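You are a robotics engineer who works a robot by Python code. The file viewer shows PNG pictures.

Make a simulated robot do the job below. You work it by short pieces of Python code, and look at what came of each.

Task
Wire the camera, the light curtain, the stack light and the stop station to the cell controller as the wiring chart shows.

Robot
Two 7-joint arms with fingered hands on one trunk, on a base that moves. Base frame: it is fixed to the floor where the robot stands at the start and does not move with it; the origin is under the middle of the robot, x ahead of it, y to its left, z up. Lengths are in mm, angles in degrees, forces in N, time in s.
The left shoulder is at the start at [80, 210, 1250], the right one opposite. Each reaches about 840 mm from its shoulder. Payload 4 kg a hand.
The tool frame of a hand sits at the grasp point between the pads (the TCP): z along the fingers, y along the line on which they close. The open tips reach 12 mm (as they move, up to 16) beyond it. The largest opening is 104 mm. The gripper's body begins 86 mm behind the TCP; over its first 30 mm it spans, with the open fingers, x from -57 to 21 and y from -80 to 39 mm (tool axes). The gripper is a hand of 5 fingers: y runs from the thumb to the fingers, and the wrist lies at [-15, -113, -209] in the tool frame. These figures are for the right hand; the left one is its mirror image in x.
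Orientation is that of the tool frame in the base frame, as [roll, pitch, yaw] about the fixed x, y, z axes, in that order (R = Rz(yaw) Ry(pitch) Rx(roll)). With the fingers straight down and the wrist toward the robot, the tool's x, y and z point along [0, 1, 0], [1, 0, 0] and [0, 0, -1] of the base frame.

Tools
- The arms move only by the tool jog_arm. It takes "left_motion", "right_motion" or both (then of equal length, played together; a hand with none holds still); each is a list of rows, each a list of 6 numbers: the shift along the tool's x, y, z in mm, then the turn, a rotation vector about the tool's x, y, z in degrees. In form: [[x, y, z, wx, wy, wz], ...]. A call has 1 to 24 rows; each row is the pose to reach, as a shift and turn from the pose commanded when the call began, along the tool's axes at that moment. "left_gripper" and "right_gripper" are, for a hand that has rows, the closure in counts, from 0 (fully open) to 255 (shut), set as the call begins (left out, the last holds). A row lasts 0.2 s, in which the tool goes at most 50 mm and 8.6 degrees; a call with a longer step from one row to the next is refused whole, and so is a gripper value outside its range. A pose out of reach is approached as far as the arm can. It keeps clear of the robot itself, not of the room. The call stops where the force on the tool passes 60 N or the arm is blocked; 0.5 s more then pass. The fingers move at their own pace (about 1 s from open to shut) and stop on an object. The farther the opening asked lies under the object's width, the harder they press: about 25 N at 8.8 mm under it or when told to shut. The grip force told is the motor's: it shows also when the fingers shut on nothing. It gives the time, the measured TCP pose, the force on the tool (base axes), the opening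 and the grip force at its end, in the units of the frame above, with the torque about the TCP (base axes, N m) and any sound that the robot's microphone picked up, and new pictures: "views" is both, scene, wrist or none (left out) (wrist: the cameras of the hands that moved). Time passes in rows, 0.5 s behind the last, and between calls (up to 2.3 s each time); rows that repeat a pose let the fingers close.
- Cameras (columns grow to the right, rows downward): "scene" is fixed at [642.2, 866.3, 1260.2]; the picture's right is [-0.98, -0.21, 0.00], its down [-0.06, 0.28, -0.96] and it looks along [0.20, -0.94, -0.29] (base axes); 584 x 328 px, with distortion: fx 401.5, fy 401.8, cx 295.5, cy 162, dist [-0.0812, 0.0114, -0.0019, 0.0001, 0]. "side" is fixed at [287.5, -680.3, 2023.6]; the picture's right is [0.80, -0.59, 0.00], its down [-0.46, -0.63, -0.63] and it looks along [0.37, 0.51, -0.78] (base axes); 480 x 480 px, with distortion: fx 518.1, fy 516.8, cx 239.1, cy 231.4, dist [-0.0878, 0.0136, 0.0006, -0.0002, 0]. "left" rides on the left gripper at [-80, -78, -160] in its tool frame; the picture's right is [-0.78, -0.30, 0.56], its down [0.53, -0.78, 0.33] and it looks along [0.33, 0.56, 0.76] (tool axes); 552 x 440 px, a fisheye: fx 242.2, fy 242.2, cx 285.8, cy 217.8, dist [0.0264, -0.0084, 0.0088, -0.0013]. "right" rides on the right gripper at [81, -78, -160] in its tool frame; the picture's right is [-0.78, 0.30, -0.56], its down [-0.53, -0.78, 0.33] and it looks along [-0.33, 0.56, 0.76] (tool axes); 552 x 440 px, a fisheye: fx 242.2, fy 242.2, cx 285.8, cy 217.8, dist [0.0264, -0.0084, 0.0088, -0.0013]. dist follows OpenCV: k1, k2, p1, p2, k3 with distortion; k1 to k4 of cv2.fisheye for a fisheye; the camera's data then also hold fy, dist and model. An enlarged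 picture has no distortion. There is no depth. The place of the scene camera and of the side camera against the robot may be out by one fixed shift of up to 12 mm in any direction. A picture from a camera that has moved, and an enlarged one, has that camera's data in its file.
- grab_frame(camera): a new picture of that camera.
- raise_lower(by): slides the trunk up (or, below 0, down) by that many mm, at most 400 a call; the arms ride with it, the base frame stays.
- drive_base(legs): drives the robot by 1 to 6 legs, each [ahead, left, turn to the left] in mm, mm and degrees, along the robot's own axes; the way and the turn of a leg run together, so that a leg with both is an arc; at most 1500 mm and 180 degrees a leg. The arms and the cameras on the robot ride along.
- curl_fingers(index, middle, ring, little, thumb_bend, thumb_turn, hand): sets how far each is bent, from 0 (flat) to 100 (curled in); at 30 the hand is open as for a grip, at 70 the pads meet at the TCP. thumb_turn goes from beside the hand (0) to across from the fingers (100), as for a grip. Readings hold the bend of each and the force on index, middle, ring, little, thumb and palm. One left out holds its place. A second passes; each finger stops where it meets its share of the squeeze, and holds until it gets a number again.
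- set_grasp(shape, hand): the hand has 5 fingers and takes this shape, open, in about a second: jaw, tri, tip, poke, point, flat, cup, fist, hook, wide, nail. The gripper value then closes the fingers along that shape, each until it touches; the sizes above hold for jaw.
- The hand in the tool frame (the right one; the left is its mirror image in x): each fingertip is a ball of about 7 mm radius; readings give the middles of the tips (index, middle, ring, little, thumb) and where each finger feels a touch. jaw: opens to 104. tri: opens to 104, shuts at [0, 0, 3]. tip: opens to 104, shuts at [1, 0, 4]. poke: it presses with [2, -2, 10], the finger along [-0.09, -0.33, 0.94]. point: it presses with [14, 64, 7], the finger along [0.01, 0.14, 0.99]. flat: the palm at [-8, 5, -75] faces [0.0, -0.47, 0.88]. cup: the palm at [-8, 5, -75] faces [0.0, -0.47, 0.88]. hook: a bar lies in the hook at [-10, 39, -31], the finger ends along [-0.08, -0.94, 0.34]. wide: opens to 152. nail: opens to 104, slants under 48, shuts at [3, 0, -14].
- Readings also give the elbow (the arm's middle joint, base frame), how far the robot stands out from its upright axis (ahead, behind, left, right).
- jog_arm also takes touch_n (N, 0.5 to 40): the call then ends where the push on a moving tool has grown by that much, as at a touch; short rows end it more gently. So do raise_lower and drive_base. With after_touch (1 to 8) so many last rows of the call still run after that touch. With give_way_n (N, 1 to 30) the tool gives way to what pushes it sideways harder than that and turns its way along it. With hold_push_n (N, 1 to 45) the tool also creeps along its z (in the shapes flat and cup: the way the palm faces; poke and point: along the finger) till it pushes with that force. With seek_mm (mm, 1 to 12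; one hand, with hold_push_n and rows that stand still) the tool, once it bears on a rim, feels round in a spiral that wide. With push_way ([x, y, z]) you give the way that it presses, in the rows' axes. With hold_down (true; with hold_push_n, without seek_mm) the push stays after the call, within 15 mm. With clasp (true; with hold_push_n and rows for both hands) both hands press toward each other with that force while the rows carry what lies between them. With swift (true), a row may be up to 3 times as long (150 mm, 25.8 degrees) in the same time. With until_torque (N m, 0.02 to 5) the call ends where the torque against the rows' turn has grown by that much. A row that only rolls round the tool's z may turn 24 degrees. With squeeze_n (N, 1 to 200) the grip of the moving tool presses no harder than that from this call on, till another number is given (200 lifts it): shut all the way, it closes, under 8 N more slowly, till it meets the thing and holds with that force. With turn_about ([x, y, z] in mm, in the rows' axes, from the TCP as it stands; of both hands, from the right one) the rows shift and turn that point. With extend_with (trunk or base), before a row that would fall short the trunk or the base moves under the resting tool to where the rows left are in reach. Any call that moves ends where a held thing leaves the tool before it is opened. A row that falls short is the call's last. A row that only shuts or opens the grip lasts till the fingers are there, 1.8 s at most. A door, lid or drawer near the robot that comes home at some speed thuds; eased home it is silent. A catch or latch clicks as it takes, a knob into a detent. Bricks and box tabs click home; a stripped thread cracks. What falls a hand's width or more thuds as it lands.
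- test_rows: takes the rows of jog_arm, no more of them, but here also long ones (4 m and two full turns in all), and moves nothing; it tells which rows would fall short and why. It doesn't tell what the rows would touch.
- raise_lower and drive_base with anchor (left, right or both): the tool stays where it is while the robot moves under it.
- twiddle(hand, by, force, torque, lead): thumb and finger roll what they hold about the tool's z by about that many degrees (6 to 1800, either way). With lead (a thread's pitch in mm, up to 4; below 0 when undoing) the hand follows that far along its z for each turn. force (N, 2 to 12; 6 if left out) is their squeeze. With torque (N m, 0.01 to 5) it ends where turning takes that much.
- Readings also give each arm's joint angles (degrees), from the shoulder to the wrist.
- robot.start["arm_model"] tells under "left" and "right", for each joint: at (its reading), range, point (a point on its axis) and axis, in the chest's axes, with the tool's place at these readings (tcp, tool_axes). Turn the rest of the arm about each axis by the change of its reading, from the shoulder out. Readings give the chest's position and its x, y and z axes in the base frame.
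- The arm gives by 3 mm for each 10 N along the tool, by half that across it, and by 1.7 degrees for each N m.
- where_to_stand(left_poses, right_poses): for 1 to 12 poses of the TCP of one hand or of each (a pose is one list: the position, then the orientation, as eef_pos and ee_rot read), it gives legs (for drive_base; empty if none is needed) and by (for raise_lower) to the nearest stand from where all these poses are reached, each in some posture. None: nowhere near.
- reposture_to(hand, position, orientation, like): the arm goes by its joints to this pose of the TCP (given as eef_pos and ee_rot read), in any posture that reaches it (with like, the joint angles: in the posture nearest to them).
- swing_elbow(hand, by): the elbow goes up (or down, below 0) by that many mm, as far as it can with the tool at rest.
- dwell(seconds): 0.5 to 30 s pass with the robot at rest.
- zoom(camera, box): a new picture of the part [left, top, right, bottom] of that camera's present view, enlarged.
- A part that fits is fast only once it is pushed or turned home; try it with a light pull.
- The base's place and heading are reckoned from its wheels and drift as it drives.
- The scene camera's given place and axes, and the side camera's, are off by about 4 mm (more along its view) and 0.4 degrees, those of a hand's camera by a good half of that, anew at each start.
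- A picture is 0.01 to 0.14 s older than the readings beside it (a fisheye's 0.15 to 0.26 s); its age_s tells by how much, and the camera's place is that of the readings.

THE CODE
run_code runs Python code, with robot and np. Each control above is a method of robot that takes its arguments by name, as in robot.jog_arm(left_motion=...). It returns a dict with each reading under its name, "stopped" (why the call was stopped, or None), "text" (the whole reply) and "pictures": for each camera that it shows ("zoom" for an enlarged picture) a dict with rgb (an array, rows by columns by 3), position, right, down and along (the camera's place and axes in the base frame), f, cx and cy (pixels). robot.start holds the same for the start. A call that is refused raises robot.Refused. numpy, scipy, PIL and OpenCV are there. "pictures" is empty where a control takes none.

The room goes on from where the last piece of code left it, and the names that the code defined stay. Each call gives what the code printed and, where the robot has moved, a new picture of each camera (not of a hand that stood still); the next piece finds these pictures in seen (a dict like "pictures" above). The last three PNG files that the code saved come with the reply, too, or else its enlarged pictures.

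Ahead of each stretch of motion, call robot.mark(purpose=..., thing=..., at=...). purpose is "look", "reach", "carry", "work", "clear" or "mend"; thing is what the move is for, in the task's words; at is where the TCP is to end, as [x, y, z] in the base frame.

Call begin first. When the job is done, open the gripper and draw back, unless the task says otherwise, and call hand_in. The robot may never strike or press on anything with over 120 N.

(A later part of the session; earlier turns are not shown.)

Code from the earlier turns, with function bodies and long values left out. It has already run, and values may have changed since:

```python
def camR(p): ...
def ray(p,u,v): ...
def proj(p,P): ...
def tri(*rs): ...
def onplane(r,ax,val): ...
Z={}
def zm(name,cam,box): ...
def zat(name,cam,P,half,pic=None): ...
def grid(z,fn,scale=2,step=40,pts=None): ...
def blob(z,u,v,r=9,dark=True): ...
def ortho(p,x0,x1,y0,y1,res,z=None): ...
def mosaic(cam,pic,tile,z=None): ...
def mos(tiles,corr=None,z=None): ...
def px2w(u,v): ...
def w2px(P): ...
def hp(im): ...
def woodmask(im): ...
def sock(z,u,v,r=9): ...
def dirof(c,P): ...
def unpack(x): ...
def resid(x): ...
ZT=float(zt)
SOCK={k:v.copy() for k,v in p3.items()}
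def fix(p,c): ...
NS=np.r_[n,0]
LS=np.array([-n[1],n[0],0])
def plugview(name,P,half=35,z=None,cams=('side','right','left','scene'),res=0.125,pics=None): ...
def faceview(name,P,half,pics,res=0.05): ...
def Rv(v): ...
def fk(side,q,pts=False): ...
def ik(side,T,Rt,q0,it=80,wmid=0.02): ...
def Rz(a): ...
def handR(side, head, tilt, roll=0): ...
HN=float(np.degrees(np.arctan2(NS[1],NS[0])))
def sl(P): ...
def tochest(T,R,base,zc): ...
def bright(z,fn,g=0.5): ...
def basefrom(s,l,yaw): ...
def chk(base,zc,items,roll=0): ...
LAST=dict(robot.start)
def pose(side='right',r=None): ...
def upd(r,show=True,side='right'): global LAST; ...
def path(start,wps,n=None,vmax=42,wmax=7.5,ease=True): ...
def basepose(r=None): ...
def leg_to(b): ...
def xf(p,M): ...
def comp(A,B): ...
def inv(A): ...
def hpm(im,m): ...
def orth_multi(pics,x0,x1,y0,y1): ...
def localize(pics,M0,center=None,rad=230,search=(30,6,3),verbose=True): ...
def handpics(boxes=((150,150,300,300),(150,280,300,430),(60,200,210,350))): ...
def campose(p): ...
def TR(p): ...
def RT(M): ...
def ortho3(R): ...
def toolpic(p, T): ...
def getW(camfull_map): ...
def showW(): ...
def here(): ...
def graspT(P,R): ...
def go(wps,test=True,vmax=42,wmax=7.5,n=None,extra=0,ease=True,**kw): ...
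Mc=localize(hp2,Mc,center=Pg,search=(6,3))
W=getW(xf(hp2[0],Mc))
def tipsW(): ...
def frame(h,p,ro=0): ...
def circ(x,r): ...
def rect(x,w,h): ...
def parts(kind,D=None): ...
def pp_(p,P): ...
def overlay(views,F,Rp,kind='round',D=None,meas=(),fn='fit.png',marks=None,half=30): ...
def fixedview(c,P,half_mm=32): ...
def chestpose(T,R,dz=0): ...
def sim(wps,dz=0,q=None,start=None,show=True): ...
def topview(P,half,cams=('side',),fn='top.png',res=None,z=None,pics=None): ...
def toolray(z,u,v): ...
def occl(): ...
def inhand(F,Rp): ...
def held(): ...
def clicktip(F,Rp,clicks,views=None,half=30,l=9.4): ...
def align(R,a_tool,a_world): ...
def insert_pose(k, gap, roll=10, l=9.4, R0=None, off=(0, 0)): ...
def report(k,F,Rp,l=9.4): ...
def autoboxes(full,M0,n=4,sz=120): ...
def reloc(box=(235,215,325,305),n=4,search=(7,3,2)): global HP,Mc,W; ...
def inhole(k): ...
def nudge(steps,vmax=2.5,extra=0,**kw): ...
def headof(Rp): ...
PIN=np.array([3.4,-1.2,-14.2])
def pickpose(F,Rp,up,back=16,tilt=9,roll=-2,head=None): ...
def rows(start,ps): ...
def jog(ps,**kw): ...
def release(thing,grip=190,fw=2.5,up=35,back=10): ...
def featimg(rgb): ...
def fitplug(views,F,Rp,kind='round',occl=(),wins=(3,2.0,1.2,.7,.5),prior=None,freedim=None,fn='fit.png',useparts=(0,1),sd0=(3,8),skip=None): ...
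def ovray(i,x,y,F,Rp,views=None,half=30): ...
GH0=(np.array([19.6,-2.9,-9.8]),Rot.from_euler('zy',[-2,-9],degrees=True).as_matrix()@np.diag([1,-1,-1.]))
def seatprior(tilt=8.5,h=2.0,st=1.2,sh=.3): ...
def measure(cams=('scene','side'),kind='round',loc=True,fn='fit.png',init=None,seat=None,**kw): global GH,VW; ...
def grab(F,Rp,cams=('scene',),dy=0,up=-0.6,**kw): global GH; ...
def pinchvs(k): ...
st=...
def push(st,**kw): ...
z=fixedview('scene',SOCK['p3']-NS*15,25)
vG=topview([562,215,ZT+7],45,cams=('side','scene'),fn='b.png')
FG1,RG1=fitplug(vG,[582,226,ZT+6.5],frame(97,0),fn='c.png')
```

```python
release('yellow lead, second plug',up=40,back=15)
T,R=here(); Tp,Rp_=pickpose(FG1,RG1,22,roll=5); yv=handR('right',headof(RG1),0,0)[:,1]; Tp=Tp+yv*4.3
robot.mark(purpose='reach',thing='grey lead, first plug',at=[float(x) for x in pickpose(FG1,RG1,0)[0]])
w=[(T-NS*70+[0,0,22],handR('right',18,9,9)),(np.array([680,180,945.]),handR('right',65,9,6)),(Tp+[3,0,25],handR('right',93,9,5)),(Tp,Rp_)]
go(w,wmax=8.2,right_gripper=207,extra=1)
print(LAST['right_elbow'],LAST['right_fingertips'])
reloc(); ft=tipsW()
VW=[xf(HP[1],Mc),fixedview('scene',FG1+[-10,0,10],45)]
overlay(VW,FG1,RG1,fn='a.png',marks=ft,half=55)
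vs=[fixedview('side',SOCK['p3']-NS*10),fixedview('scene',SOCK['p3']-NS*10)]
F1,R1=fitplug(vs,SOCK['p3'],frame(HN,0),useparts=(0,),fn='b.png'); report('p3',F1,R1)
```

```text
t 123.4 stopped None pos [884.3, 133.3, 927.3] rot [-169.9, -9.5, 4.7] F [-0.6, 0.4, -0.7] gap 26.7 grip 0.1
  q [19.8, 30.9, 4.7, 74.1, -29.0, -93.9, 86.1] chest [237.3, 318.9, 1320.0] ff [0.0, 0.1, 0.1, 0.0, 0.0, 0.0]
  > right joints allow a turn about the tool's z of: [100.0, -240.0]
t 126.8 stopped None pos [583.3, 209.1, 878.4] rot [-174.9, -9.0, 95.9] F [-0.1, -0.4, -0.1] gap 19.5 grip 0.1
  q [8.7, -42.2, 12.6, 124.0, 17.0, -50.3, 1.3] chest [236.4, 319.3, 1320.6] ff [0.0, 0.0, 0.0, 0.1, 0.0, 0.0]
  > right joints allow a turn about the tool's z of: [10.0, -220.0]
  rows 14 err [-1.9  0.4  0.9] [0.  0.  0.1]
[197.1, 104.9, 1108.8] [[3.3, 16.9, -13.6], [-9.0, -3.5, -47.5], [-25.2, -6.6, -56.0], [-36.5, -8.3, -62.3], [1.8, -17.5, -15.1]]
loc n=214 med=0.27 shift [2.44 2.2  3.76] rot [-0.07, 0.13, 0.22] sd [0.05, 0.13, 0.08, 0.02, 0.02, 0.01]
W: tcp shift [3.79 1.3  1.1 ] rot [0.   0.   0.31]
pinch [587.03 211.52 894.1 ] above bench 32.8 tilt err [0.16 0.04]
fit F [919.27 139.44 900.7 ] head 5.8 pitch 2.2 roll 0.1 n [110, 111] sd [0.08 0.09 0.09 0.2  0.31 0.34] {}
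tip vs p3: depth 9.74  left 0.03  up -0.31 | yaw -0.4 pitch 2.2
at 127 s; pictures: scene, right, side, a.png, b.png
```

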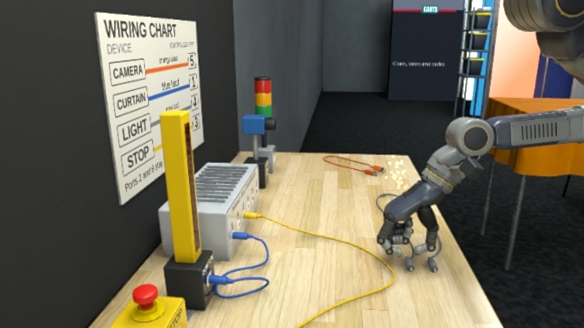

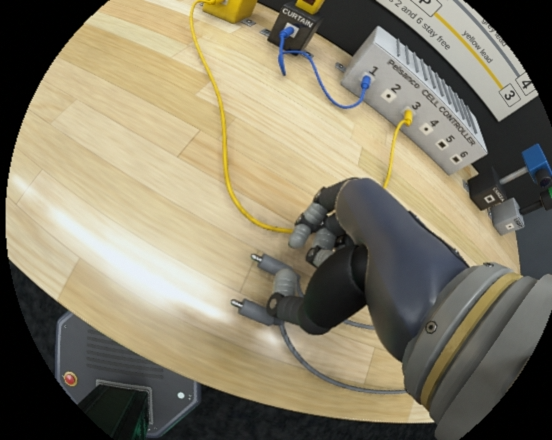

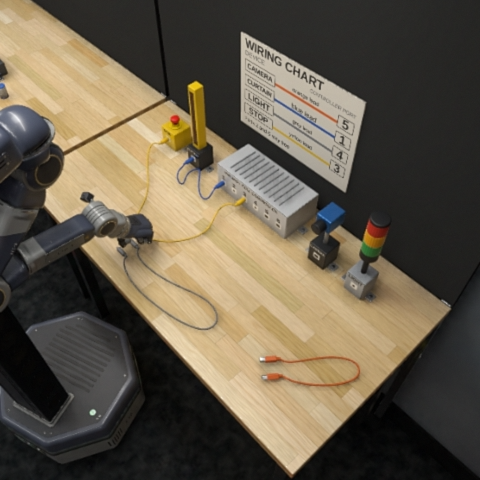

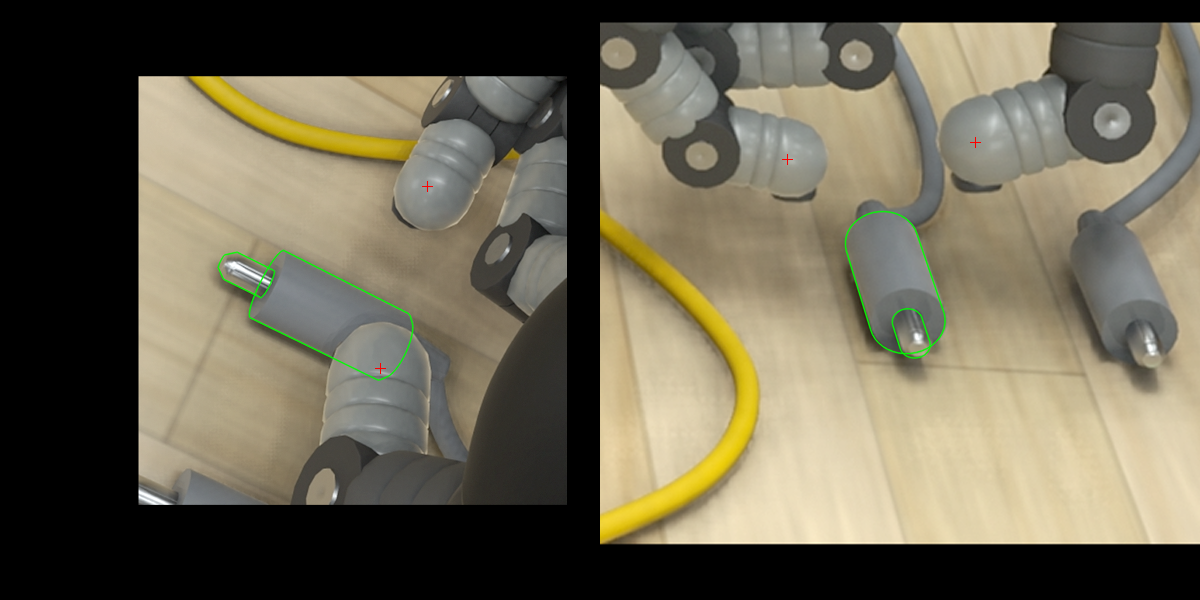

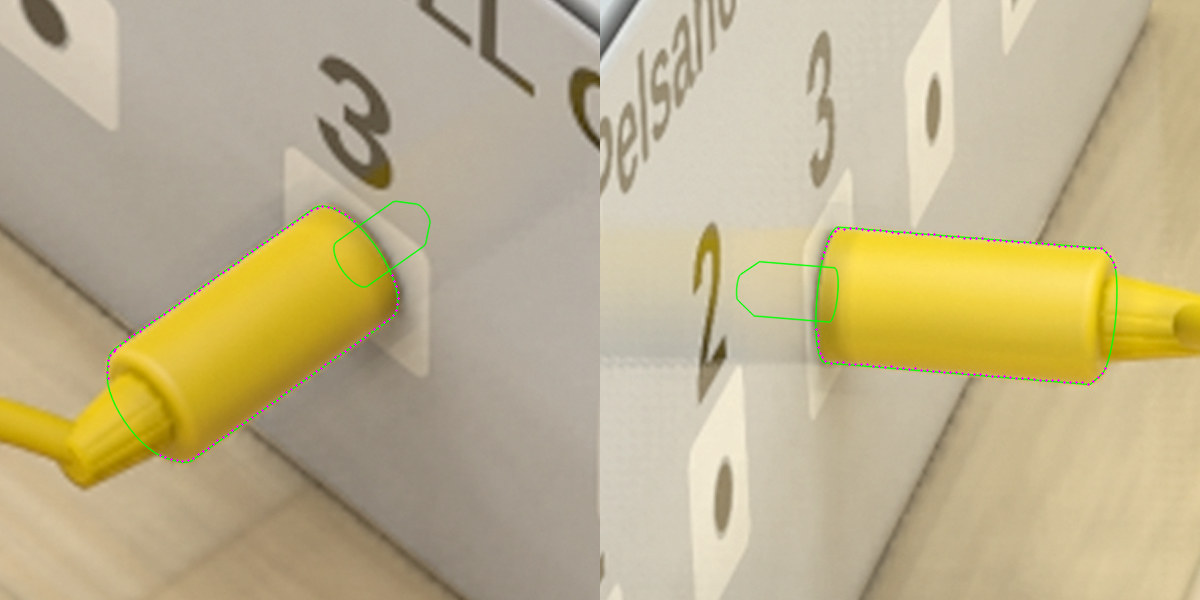

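```python
T1,R1=pickpose(FG1,RG1,3.0,roll=5); T1=T1+yv*4.5
T2,R2=pickpose(FG1,RG1,1.5,roll=2); T2=T2+yv*9
T3,R3=pickpose(FG1,RG1,-0.5,roll=-2); T3=T3+yv*11.5
go([(T1+[0,0,8],R1),(T1,R1),(T2,R2),(T3,R3)],vmax=6,wmax=4,touch_n=4,extra=1,ease=False)
reloc(n=3); ft=tipsW(); print(ft-[0,0,ZT],LAST['right_finger forces'])
VW=[xf(HP[1],Mc),fixedview('scene',FG1+[0,0,5],45)]
overlay(VW,FG1,RG1,fn='a.png',marks=ft,half=55)
```

```text
t 128.7 stopped None pos [594.0, 210.6, 853.8] rot [178.1, -8.8, 97.1] F [-0.8, -0.4, 1.1] gap 19.5 grip 0.1
  q [8.7, -44.4, 10.6, 117.4, 17.7, -34.6, -1.2] chest [236.2, 319.2, 1320.6] ff [0.0, 0.0, 0.1, 0.0, 1.1, 0.1]
  > right joints allow a turn about the tool's z of: [0.0, -230.0]
  rows 7 err [0.5 1.8 0.4] [-0.2  0.1  0.2]
loc n=199 med=0.23 shift [2.66 2.58 4.31] rot [-0.13, 0.2, 0.1] sd [0.04, 0.14, 0.1, 0.02, 0.02, 0.02]
W: tcp shift [3.04 0.78 0.99] rot [0.   0.   0.16]
pinch [595.23 212.36 869.29] above bench 8.0 tilt err [0.   0.08]
[[613.21 214.54   7.95]
 [579.25 208.67   8.07]] [0.0, 0.0, 0.1, 0.0, 1.1, 0.1]
at 129 s; pictures: scene, right, side, a.png
```

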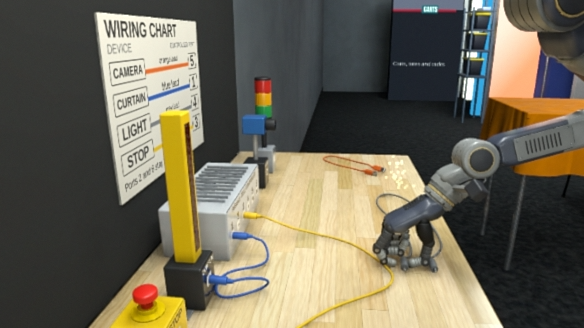

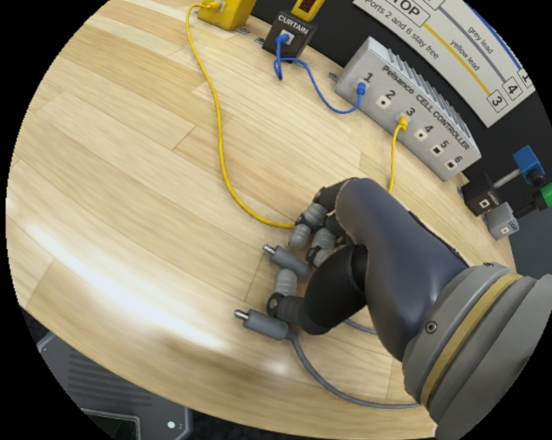

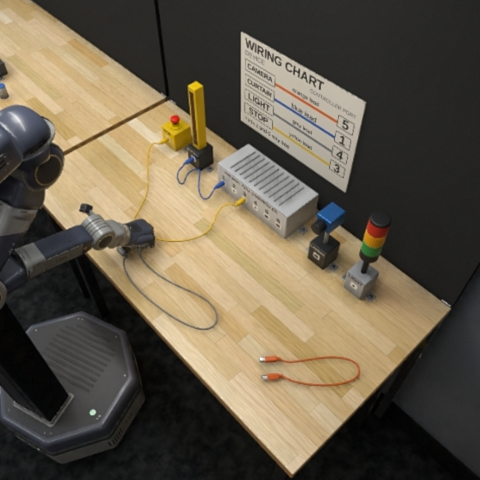

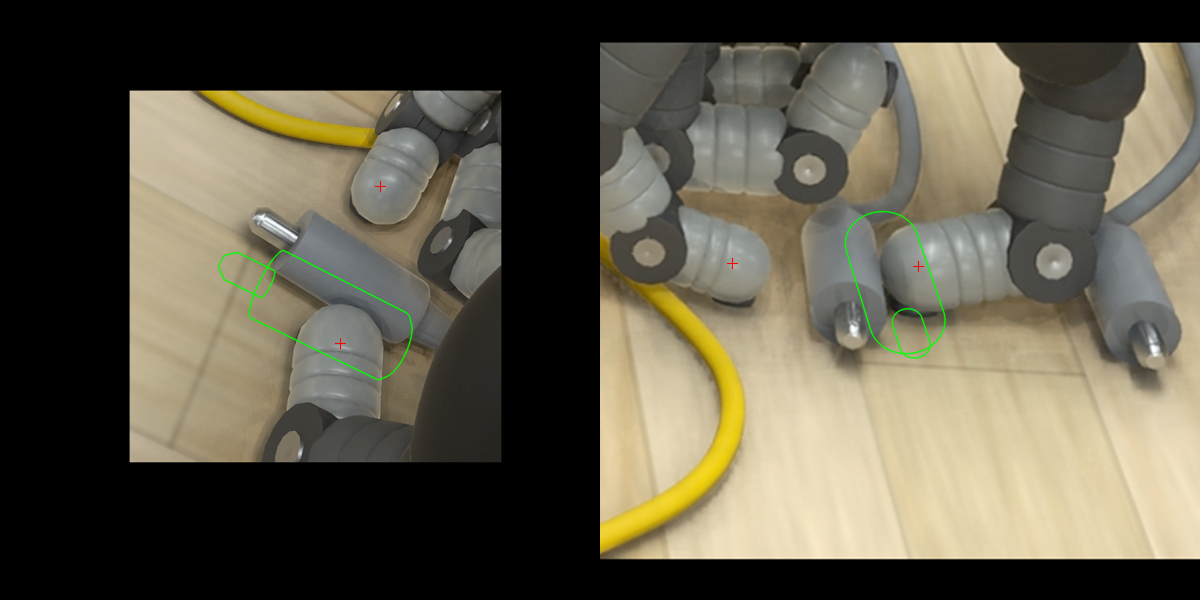

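```python
T,R=here(); P=T+R@PIN; Rn=Rz(-4)@R; Pn=P-Rn[:,0]*np.array([2.8,2.8,0])+[0,0,-0.4]
jog([(graspT(Pn,Rn),Rn)]*5,right_gripper=255,squeeze_n=10); print(LAST['right_fingertips'])
GH=GH0
F,Rp=measure(cams=('scene',),fn='a.png',seat=dict(st=3,sh=1))
```

```text
t 130.1 stopped None pos [593.8, 206.6, 853.0] rot [177.9, -8.8, 92.8] F [-0.5, -0.3, 1.1] gap 7.5 grip 9.8
  q [14.1, -44.6, 7.3, 117.7, 13.4, -33.8, 1.9] chest [236.3, 319.3, 1320.6] ff [7.8, 0.0, 0.0, 0.1, 7.8, 0.0]
  > right joints allow a turn about the tool's z of: [0.0, -50.0]
[[2.5, 9.6, -14.4], [-8.3, -3.8, -54.5], [-25.7, -6.9, -60.4], [-36.4, -6.9, -67.6], [1.9, -13.7, -15.6]]
loc n=176 med=0.26 shift [2.53 3.68 3.61] rot [-0.08, 0.21, 0.18] sd [0.05, 0.13, 0.1, 0.02, 0.02, 0.02]
W: tcp shift [4.48 2.23 1.37] rot [0.  0.  0.2]
pinch [596.5  209.93 868.87] above bench 7.5 tilt err [-0.01  0.03]
fit F [595.15 224.49 867.91] head 92.8 pitch 0.0 roll -2.1 n [87, 53] sd [0.07 0.12 0.12 0.47 0.2  0.32] {}
in hand: F [ 17.7  -1.9 -11. ] axis tilt 8.8 yaw -0.1 grip behind front 15.9 axis off tips [-0.2  0.2  1.5]
at 130 s; pictures: scene, right, side, a.png
```

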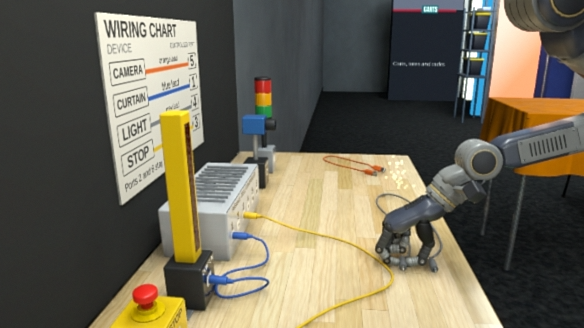

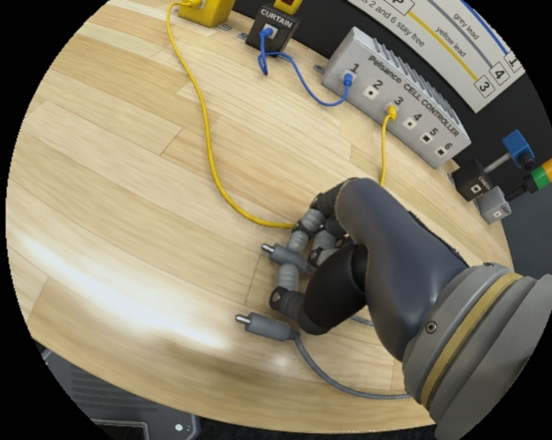

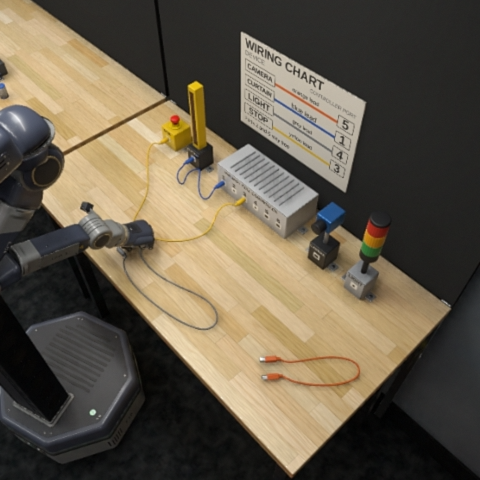

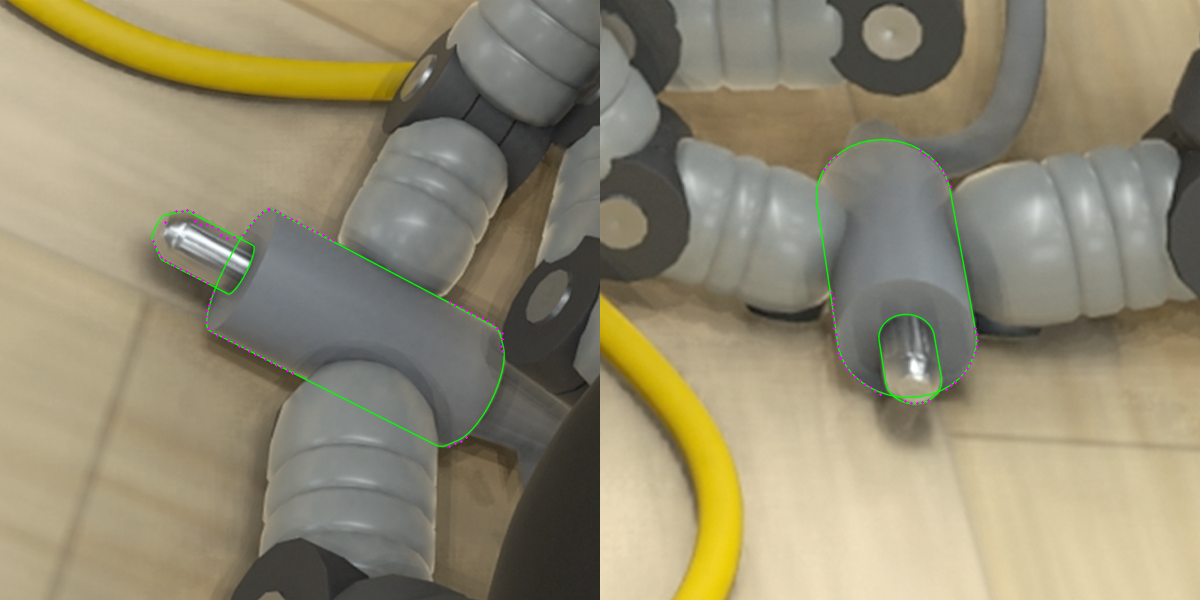

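```python
T,R=here(); Ti,Ri=insert_pose('light',12,roll=0)
robot.mark(purpose='carry',thing='grey lead, first plug to the stack light',at=[float(x) for x in Ti])
w=[(T+[0,-2,30],R),(np.array([640,110,930.]),handR('right',75,9,0)),(np.array([770,-25,925.]),handR('right',25,9,0))]
go(w,wmax=8,vmax=34)
print(LAST['right_fingertips'],LAST['right_elbow'])
```

```text
t 133.2 stopped None pos [765.3, -27.3, 922.1] rot [-180.0, -9.1, 24.9] F [0.1, 0.0, 0.1] gap 7.2 grip 10.4
  q [24.3, 7.0, 28.5, 100.9, -20.3, -73.0, 42.0] chest [237.5, 319.2, 1319.4] ff [7.4, 0.0, 0.1, 0.1, 7.3, 0.0]
  > right joints allow a turn about the tool's z of: [170.0, -230.0]
  rows 13 err [ 0.6  0.5 -1.5] [ 0.  -0.1  0.1]
[[3.5, 10.9, -13.2], [-8.4, -1.6, -58.4], [-24.4, -3.3, -66.6], [-36.6, -6.0, -71.1], [3.2, -12.7, -14.6]] [422.5, 179.4, 1021.2]
at 133 s; pictures: scene, right, side
```

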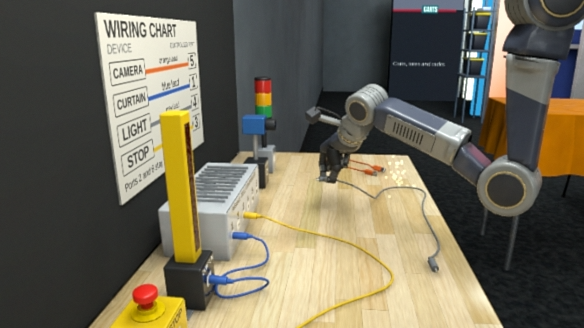

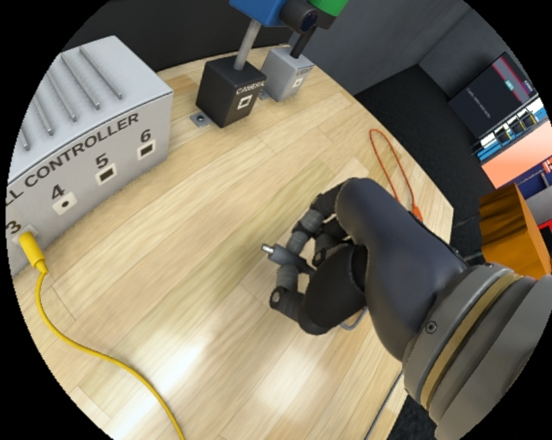

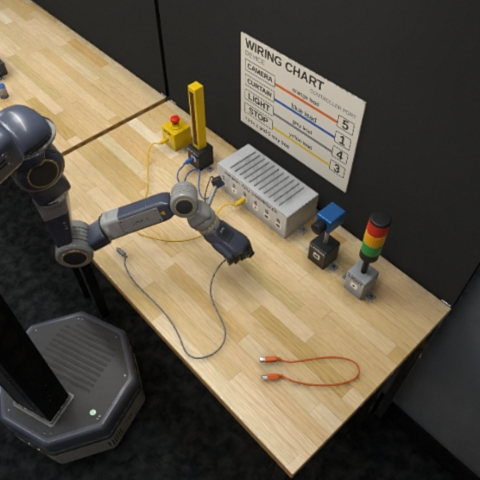

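```python
b3=basefrom(280,25,22); lg=leg_to(b3); print(lg,basepose(),b3)
r=upd(robot.drive_base(legs=[lg])); print(r['robot x, y, heading'],LAST['right_fingertips'])
reloc(search=(25,6,3))
F,Rp=measure(cams=('scene',),loc=False,fn='a.png',seat=dict(st=3,sh=1)); report('light',F,Rp)
u,v=proj(xf(HP[0],Mc),SOCK['light'])[0]; z=xf(zm('t','right',(u-30,v-30,u+30,v+30)),Mc); grid(z,'b.png',pts=[SOCK['light']],scale=1)
```

```text
[-91.01418432072957, -253.47160223858367, 0.4872398275959604] [237.3 321.6  27.7] (np.float64(275.67454891344977), np.float64(55.03220040454493), 28.18723982759596)
t 135.9 stopped None pos [807.4, -287.0, 920.1] rot [-179.6, -9.1, 25.5] F [-0.6, 1.3, -0.2] gap 7.2 grip 10.4
  q [24.3, 7.0, 28.5, 100.8, -20.3, -73.0, 42.0] chest [274.1, 54.0, 1320.9] ff [7.6, 0.0, 0.0, 0.1, 7.3, 0.0]
[275.2, 53.3, 28.4] [[3.5, 10.9, -13.2], [-8.4, -1.6, -58.4], [-24.4, -3.3, -66.6], [-36.6, -6.0, -71.1], [3.2, -12.7, -14.6]]
loc n=113 med=0.19 shift [8.46 4.57 4.09] rot [0.08, 0.18, 0.21] sd [0.1, 0.13, 0.09, 0.03, 0.02, 0.01]
W: tcp shift [5.88 3.6  2.18] rot [0.   0.   0.31]
pinch [ 813.8  -281.92  936.85] above bench 75.5 tilt err [-0.14 -0.05]
fit F [ 826.71 -274.95  935.06] head 25.8 pitch 1.0 roll 0.4 n [93, 66] sd [0.09 0.11 0.09 0.31 0.55 0.48] {}
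in hand: F [ 17.6  -1.8 -10.1] axis tilt 8.1 yaw 0.0 grip behind front 14.6 axis off tips [-0.2 -0.9  1.7]
tip vs light: depth -127.74  left 13.37  up 34.06 | yaw 19.6 pitch 1.0
at 136 s; pictures: scene, right, left, side, a.png, b.png
```

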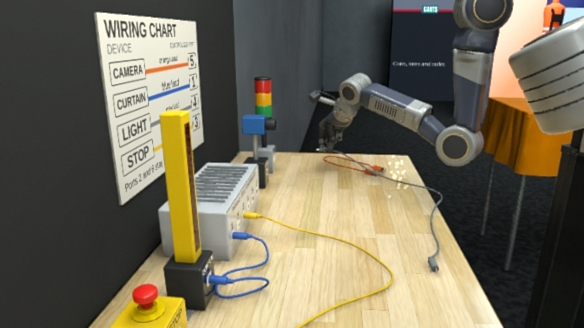

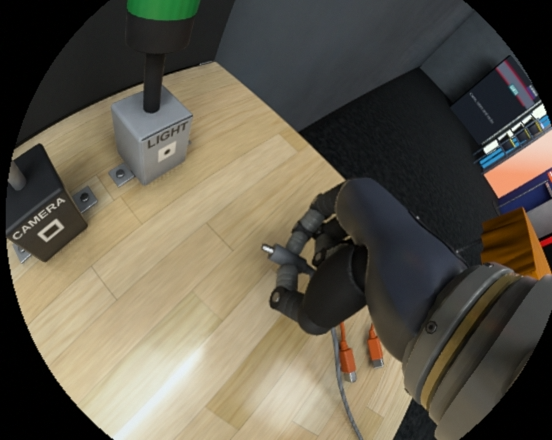

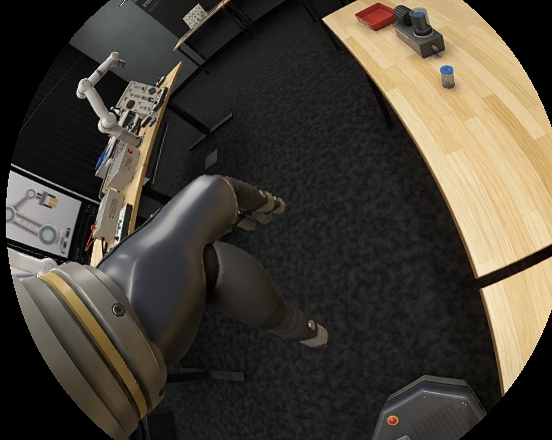

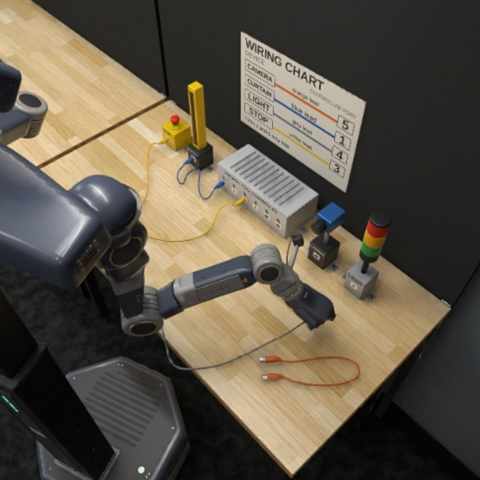

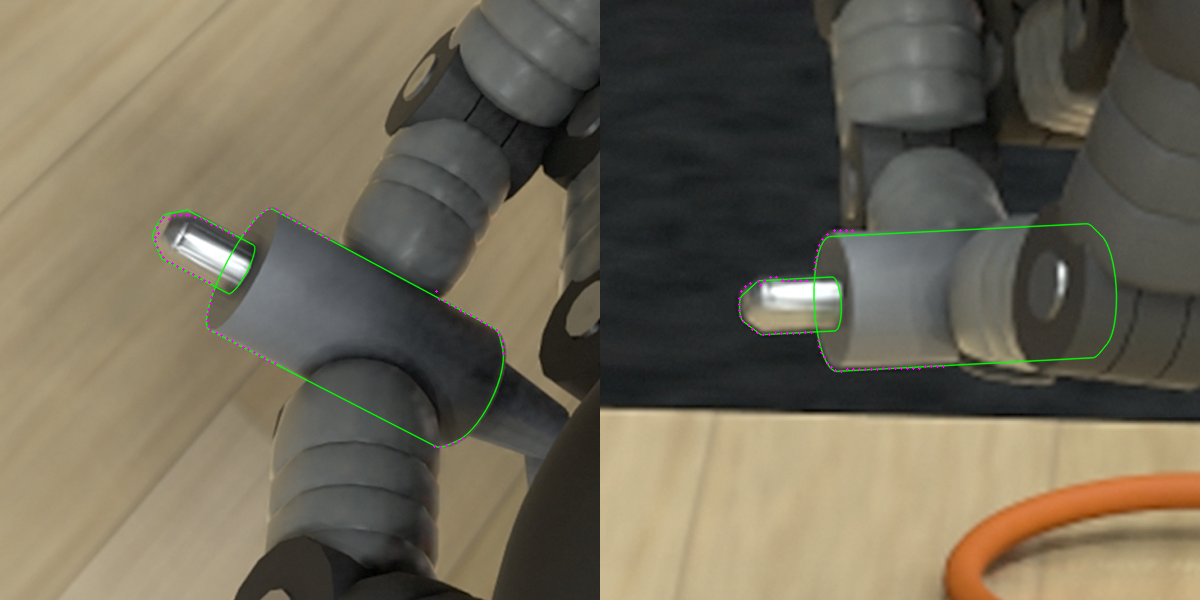

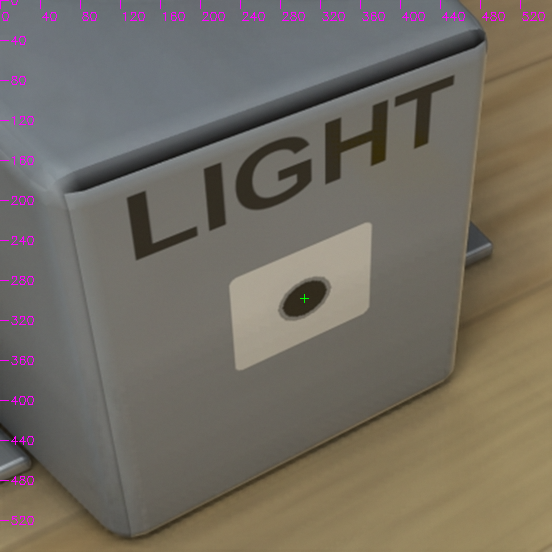

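```python
T,R=here(); C=T+R@np.array([85,-85,-169.])
za=fixedview('scene',C-NS*20,70); zb=fixedview('side',C-NS*20,90)
def cross(C,r): return [C+R@np.array(v)*r for v in ((0,0,0),)]
pts=np.array([C,C+LS*25,C-LS*25,C+NS*25,C-NS*25,C+[0,0,25],C-[0,0,25]])
grid(za,'a.png',pts=pts); grid(zb,'b.png',pts=pts)
z=Z['l_cam']; 
zc_=fixedview('side',np.array([975,-205,1040.]),130); grid(zc_,'c.png',pts=[SOCK['light']+NS*29+[0,0,160]+LS*a for a in(-27,0,27)]+[SOCK['cam']+NS*5+[0,0,157]+LS*a for a in(-22,0,22)])
```

```text
at 136 s; pictures: a.png, b.png, c.png
```

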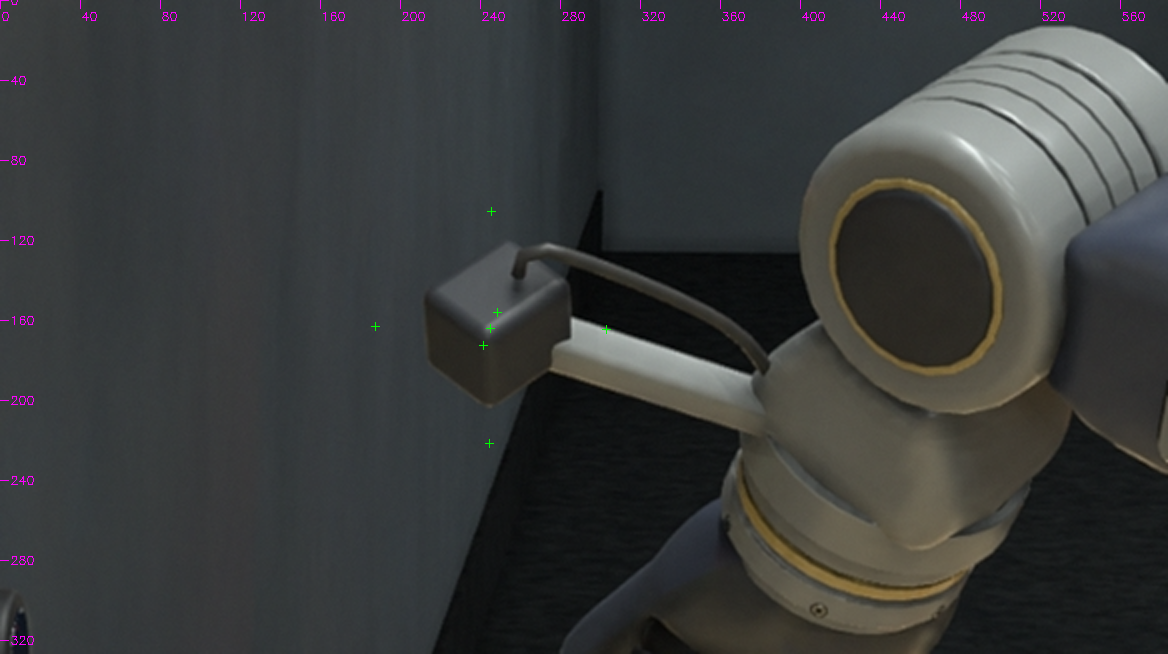

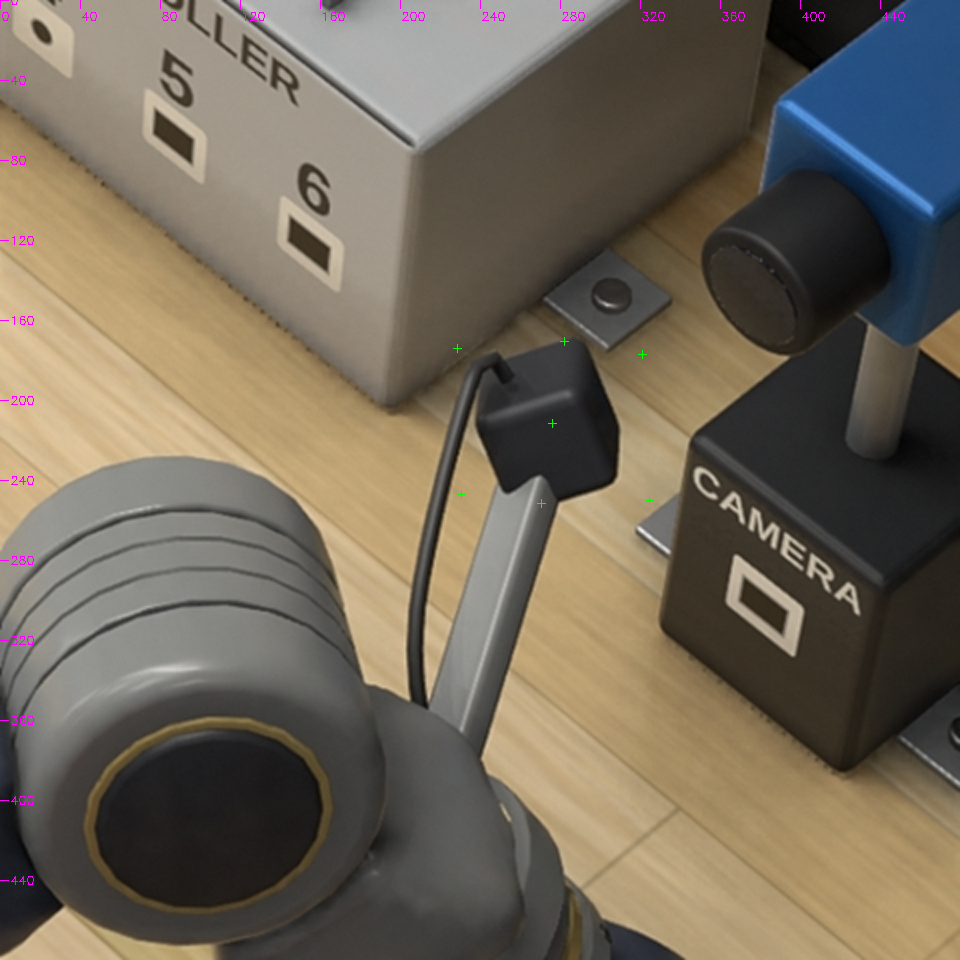

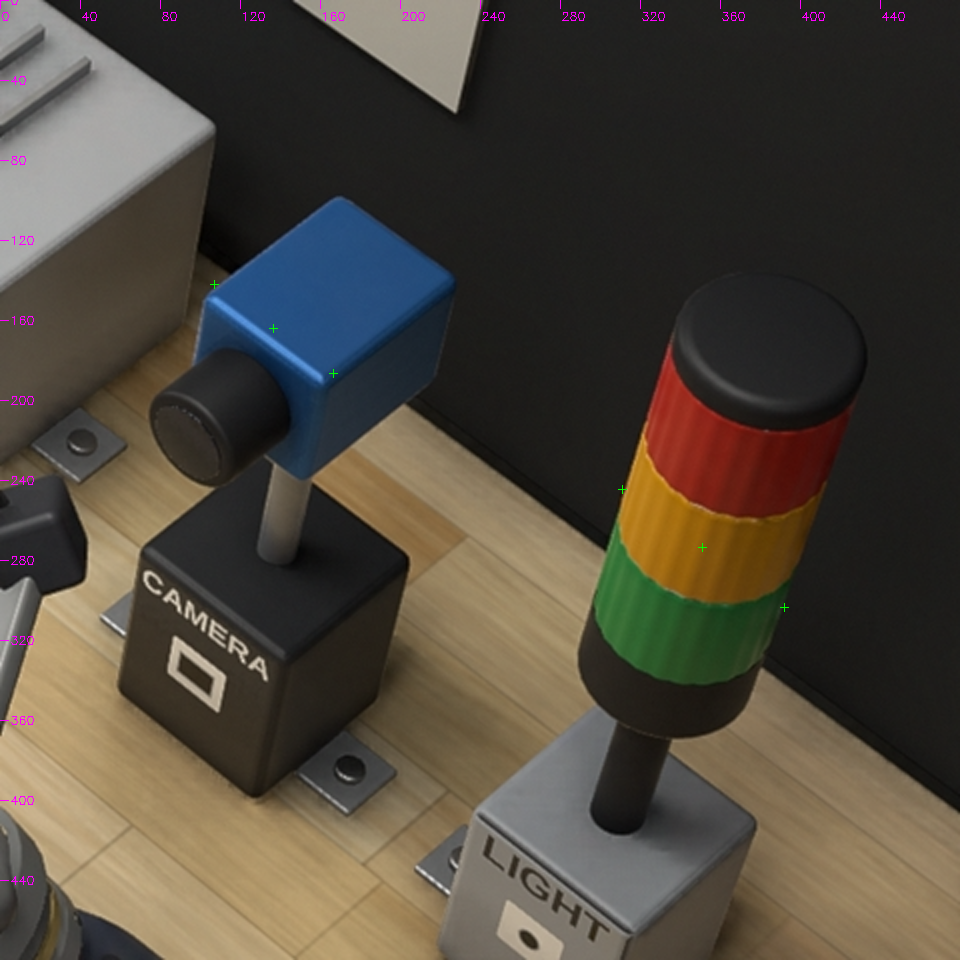

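```python
print(GH, GH0)
print(here())
```

```text
(array([ 17.59,  -1.83, -10.11]), array([[ 0.99,  0.  ,  0.14],
       [ 0.  , -1.  , -0.  ],
       [ 0.14,  0.  , -0.99]])) (array([19.6, -2.9, -9.8]), array([[ 0.99, -0.03,  0.16],
       [-0.03, -1.  , -0.  ],
       [ 0.16, -0.01, -0.99]]))
(array([ 813.28, -283.4 ,  922.28]), array([[ 0.89,  0.44,  0.14],
       [ 0.43, -0.9 ,  0.08],
       [ 0.16, -0.01, -0.99]]))
at 136 s; pictures: none, as the robot has not moved
```

```python
from PIL import Image
ps=[robot.grab_frame(camera=c)['pictures'][c]['rgb'] for c in ['scene','side','right']]
for p,n in zip(ps,['s1.png','s2.png','s3.png']): Image.fromarray(p).resize((p.shape[1]*2,p.shape[0]*2),Image.LANCZOS).save(n)
F,Rp=held(); report('light',F,Rp)
Ti,Ri=insert_pose('light',12,roll=5); print(Ti,Ri)
s=here(); print(robot.test_rows(right_motion=rows(s,path(s,[(Ti,Ri),(Ti+NS*30,Ri)])))['text'])
print(LAST['right_joint angles'])
```

```text
tip vs light: depth -127.74  left 13.37  up 34.06 | yaw 19.6 pitch 1.0
[ 926.52 -275.15  888.55] [[ 0.99  0.11  0.13]
 [ 0.1  -0.99  0.1 ]
 [ 0.14 -0.09 -0.99]]
every row is in reach
right fingertips at the last pose, as now bent (base frame): [[952.0, -286.0, 900.0], [934.0, -280.0, 945.0], [916.0, -280.0, 950.0], [903.0, -280.0, 953.0], [949.0, -264.0, 904.0]]
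[24.3, 7.0, 28.5, 100.8, -20.3, -73.0, 42.0]
at 136 s; pictures: scene, side, s1.png, s2.png, s3.png
```

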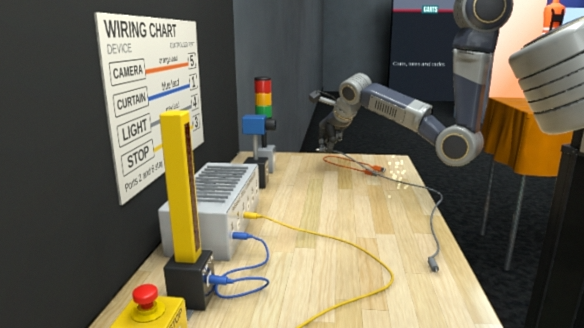

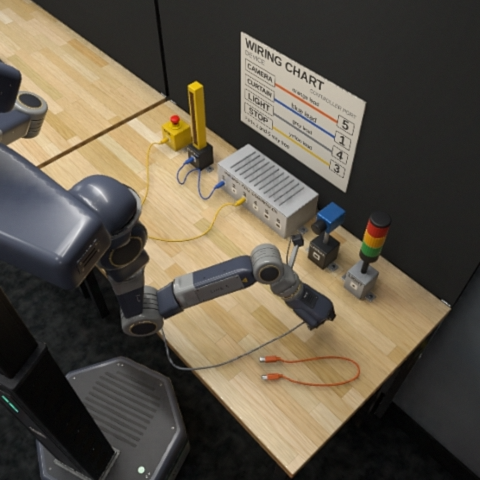

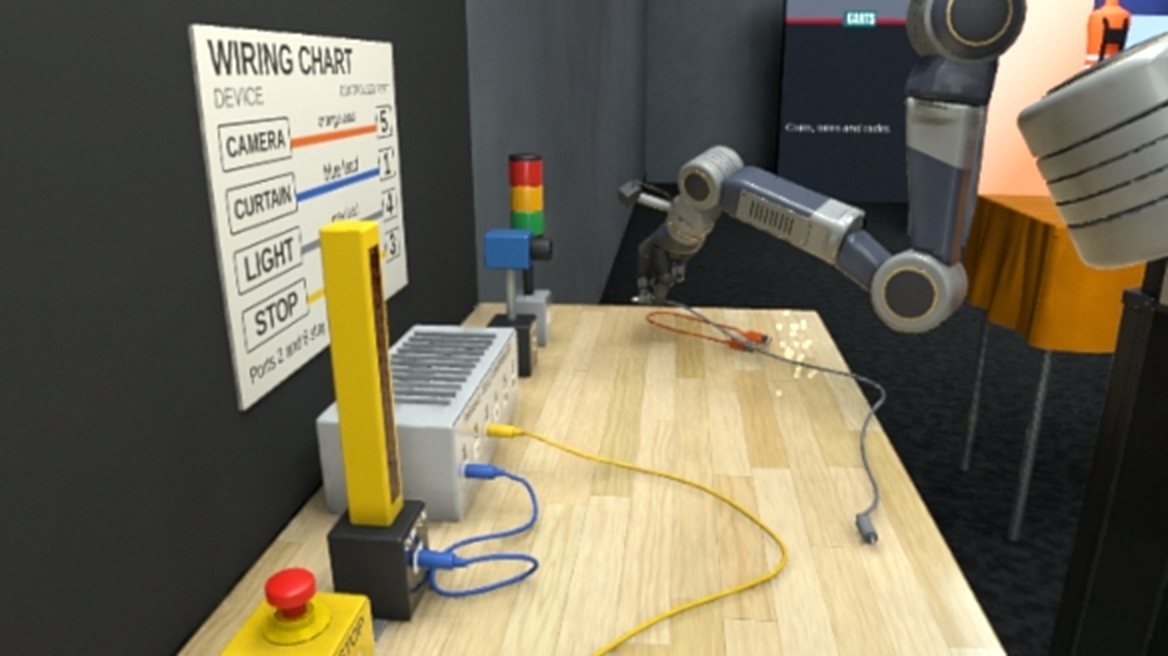

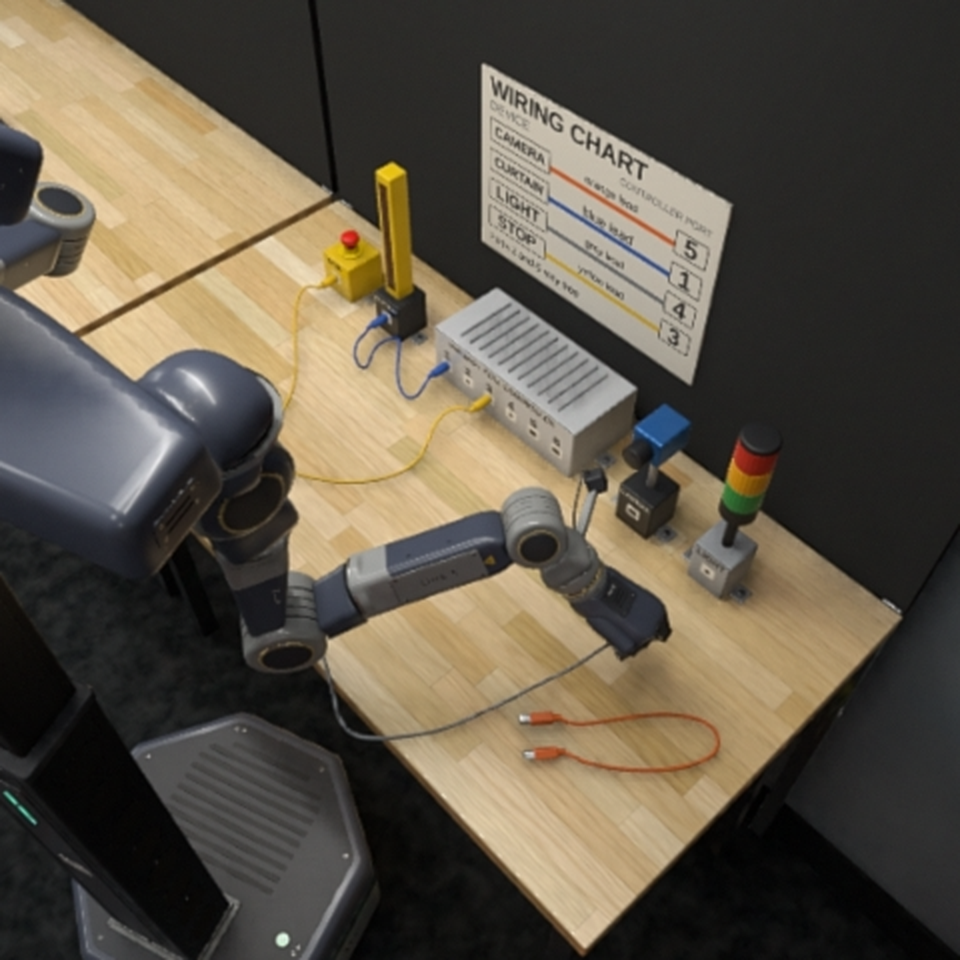

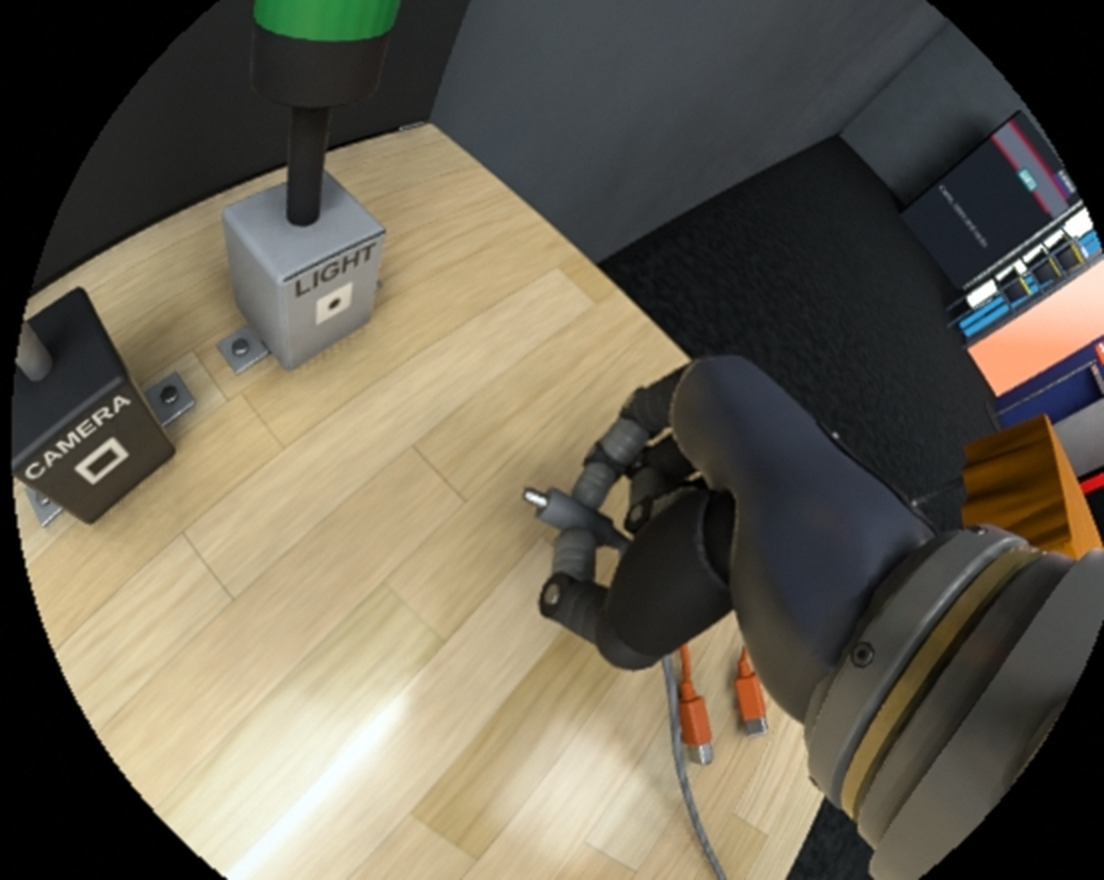

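```python
reloc()
Ti,Ri=insert_pose('light',10,roll=5); 
robot.mark(purpose='carry',thing='grey lead, first plug to the stack light',at=[float(x) for x in Ti])
go([(Ti-NS*40+[0,0,4],Ri),(Ti,Ri)],vmax=24,wmax=6,extra=1,touch_n=None) if False else go([(Ti-NS*40+[0,0,4],Ri),(Ti,Ri)],vmax=24,wmax=6,extra=1)
F,Rp=measure(cams=('side',),seat=dict(st=3,sh=1),fn='a.png'); report('light',F,Rp); print(GH[0]); pinchvs('light')
```

```text
loc n=107 med=0.18 shift [8.5  4.62 4.05] rot [0.07, 0.19, 0.21] sd [0.1, 0.13, 0.09, 0.03, 0.02, 0.01]
W: tcp shift [5.89 3.62 2.17] rot [0.   0.   0.31]
pinch [ 813.81 -281.91  936.83] above bench 75.5 tilt err [-0.15 -0.04]
t 137.5 stopped None pos [921.9, -278.3, 885.7] rot [-175.2, -8.1, 5.3] F [0.8, -0.4, 0.0] gap 7.2 grip 9.9
  q [24.9, 32.9, 26.8, 64.5, -40.4, -73.8, 69.0] chest [275.0, 55.6, 1320.0] ff [7.4, 0.0, 0.1, 0.1, 7.2, 0.1]
  > right joints allow a turn about the tool's z of: [70.0, -160.0]
  rows 7 err [-0.8  0.9 -0.7] [-0.2 -0.   0.1]
loc n=22 med=0.15 shift [7.09 2.64 2.97] rot [0.37, 0.11, 0.15] sd [0.19, 0.66, 0.53, 0.13, 0.09, 0.06]
W: tcp shift [5.09 2.92 0.68] rot [0.   0.   0.19]
pinch [ 928.34 -275.24  900.97] above bench 39.6 tilt err [0.18 0.08]
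fit F [ 942.69 -273.13  898.51] head 5.8 pitch -0.1 roll 4.7 n [93, 61] sd [0.13 0.23 0.58 0.24 1.37 0.61] {}
in hand: F [17.4 -1.6 -9.7] axis tilt 8.2 yaw 0.3 grip behind front 14.5 axis off tips [-0.3 -0.7  2.2]
tip vs light: depth -11.68  left -0.53  up -2.67 | yaw -0.4 pitch -0.1
[17.4  -1.56 -9.68]
tips vs light: index s,l,z [-35.3 -13.   -2.2] thumb [-35.8  10.4   1.1] mid [-35.6  -1.3  -0.5]
at 137 s; pictures: scene, right, side, a.png
```

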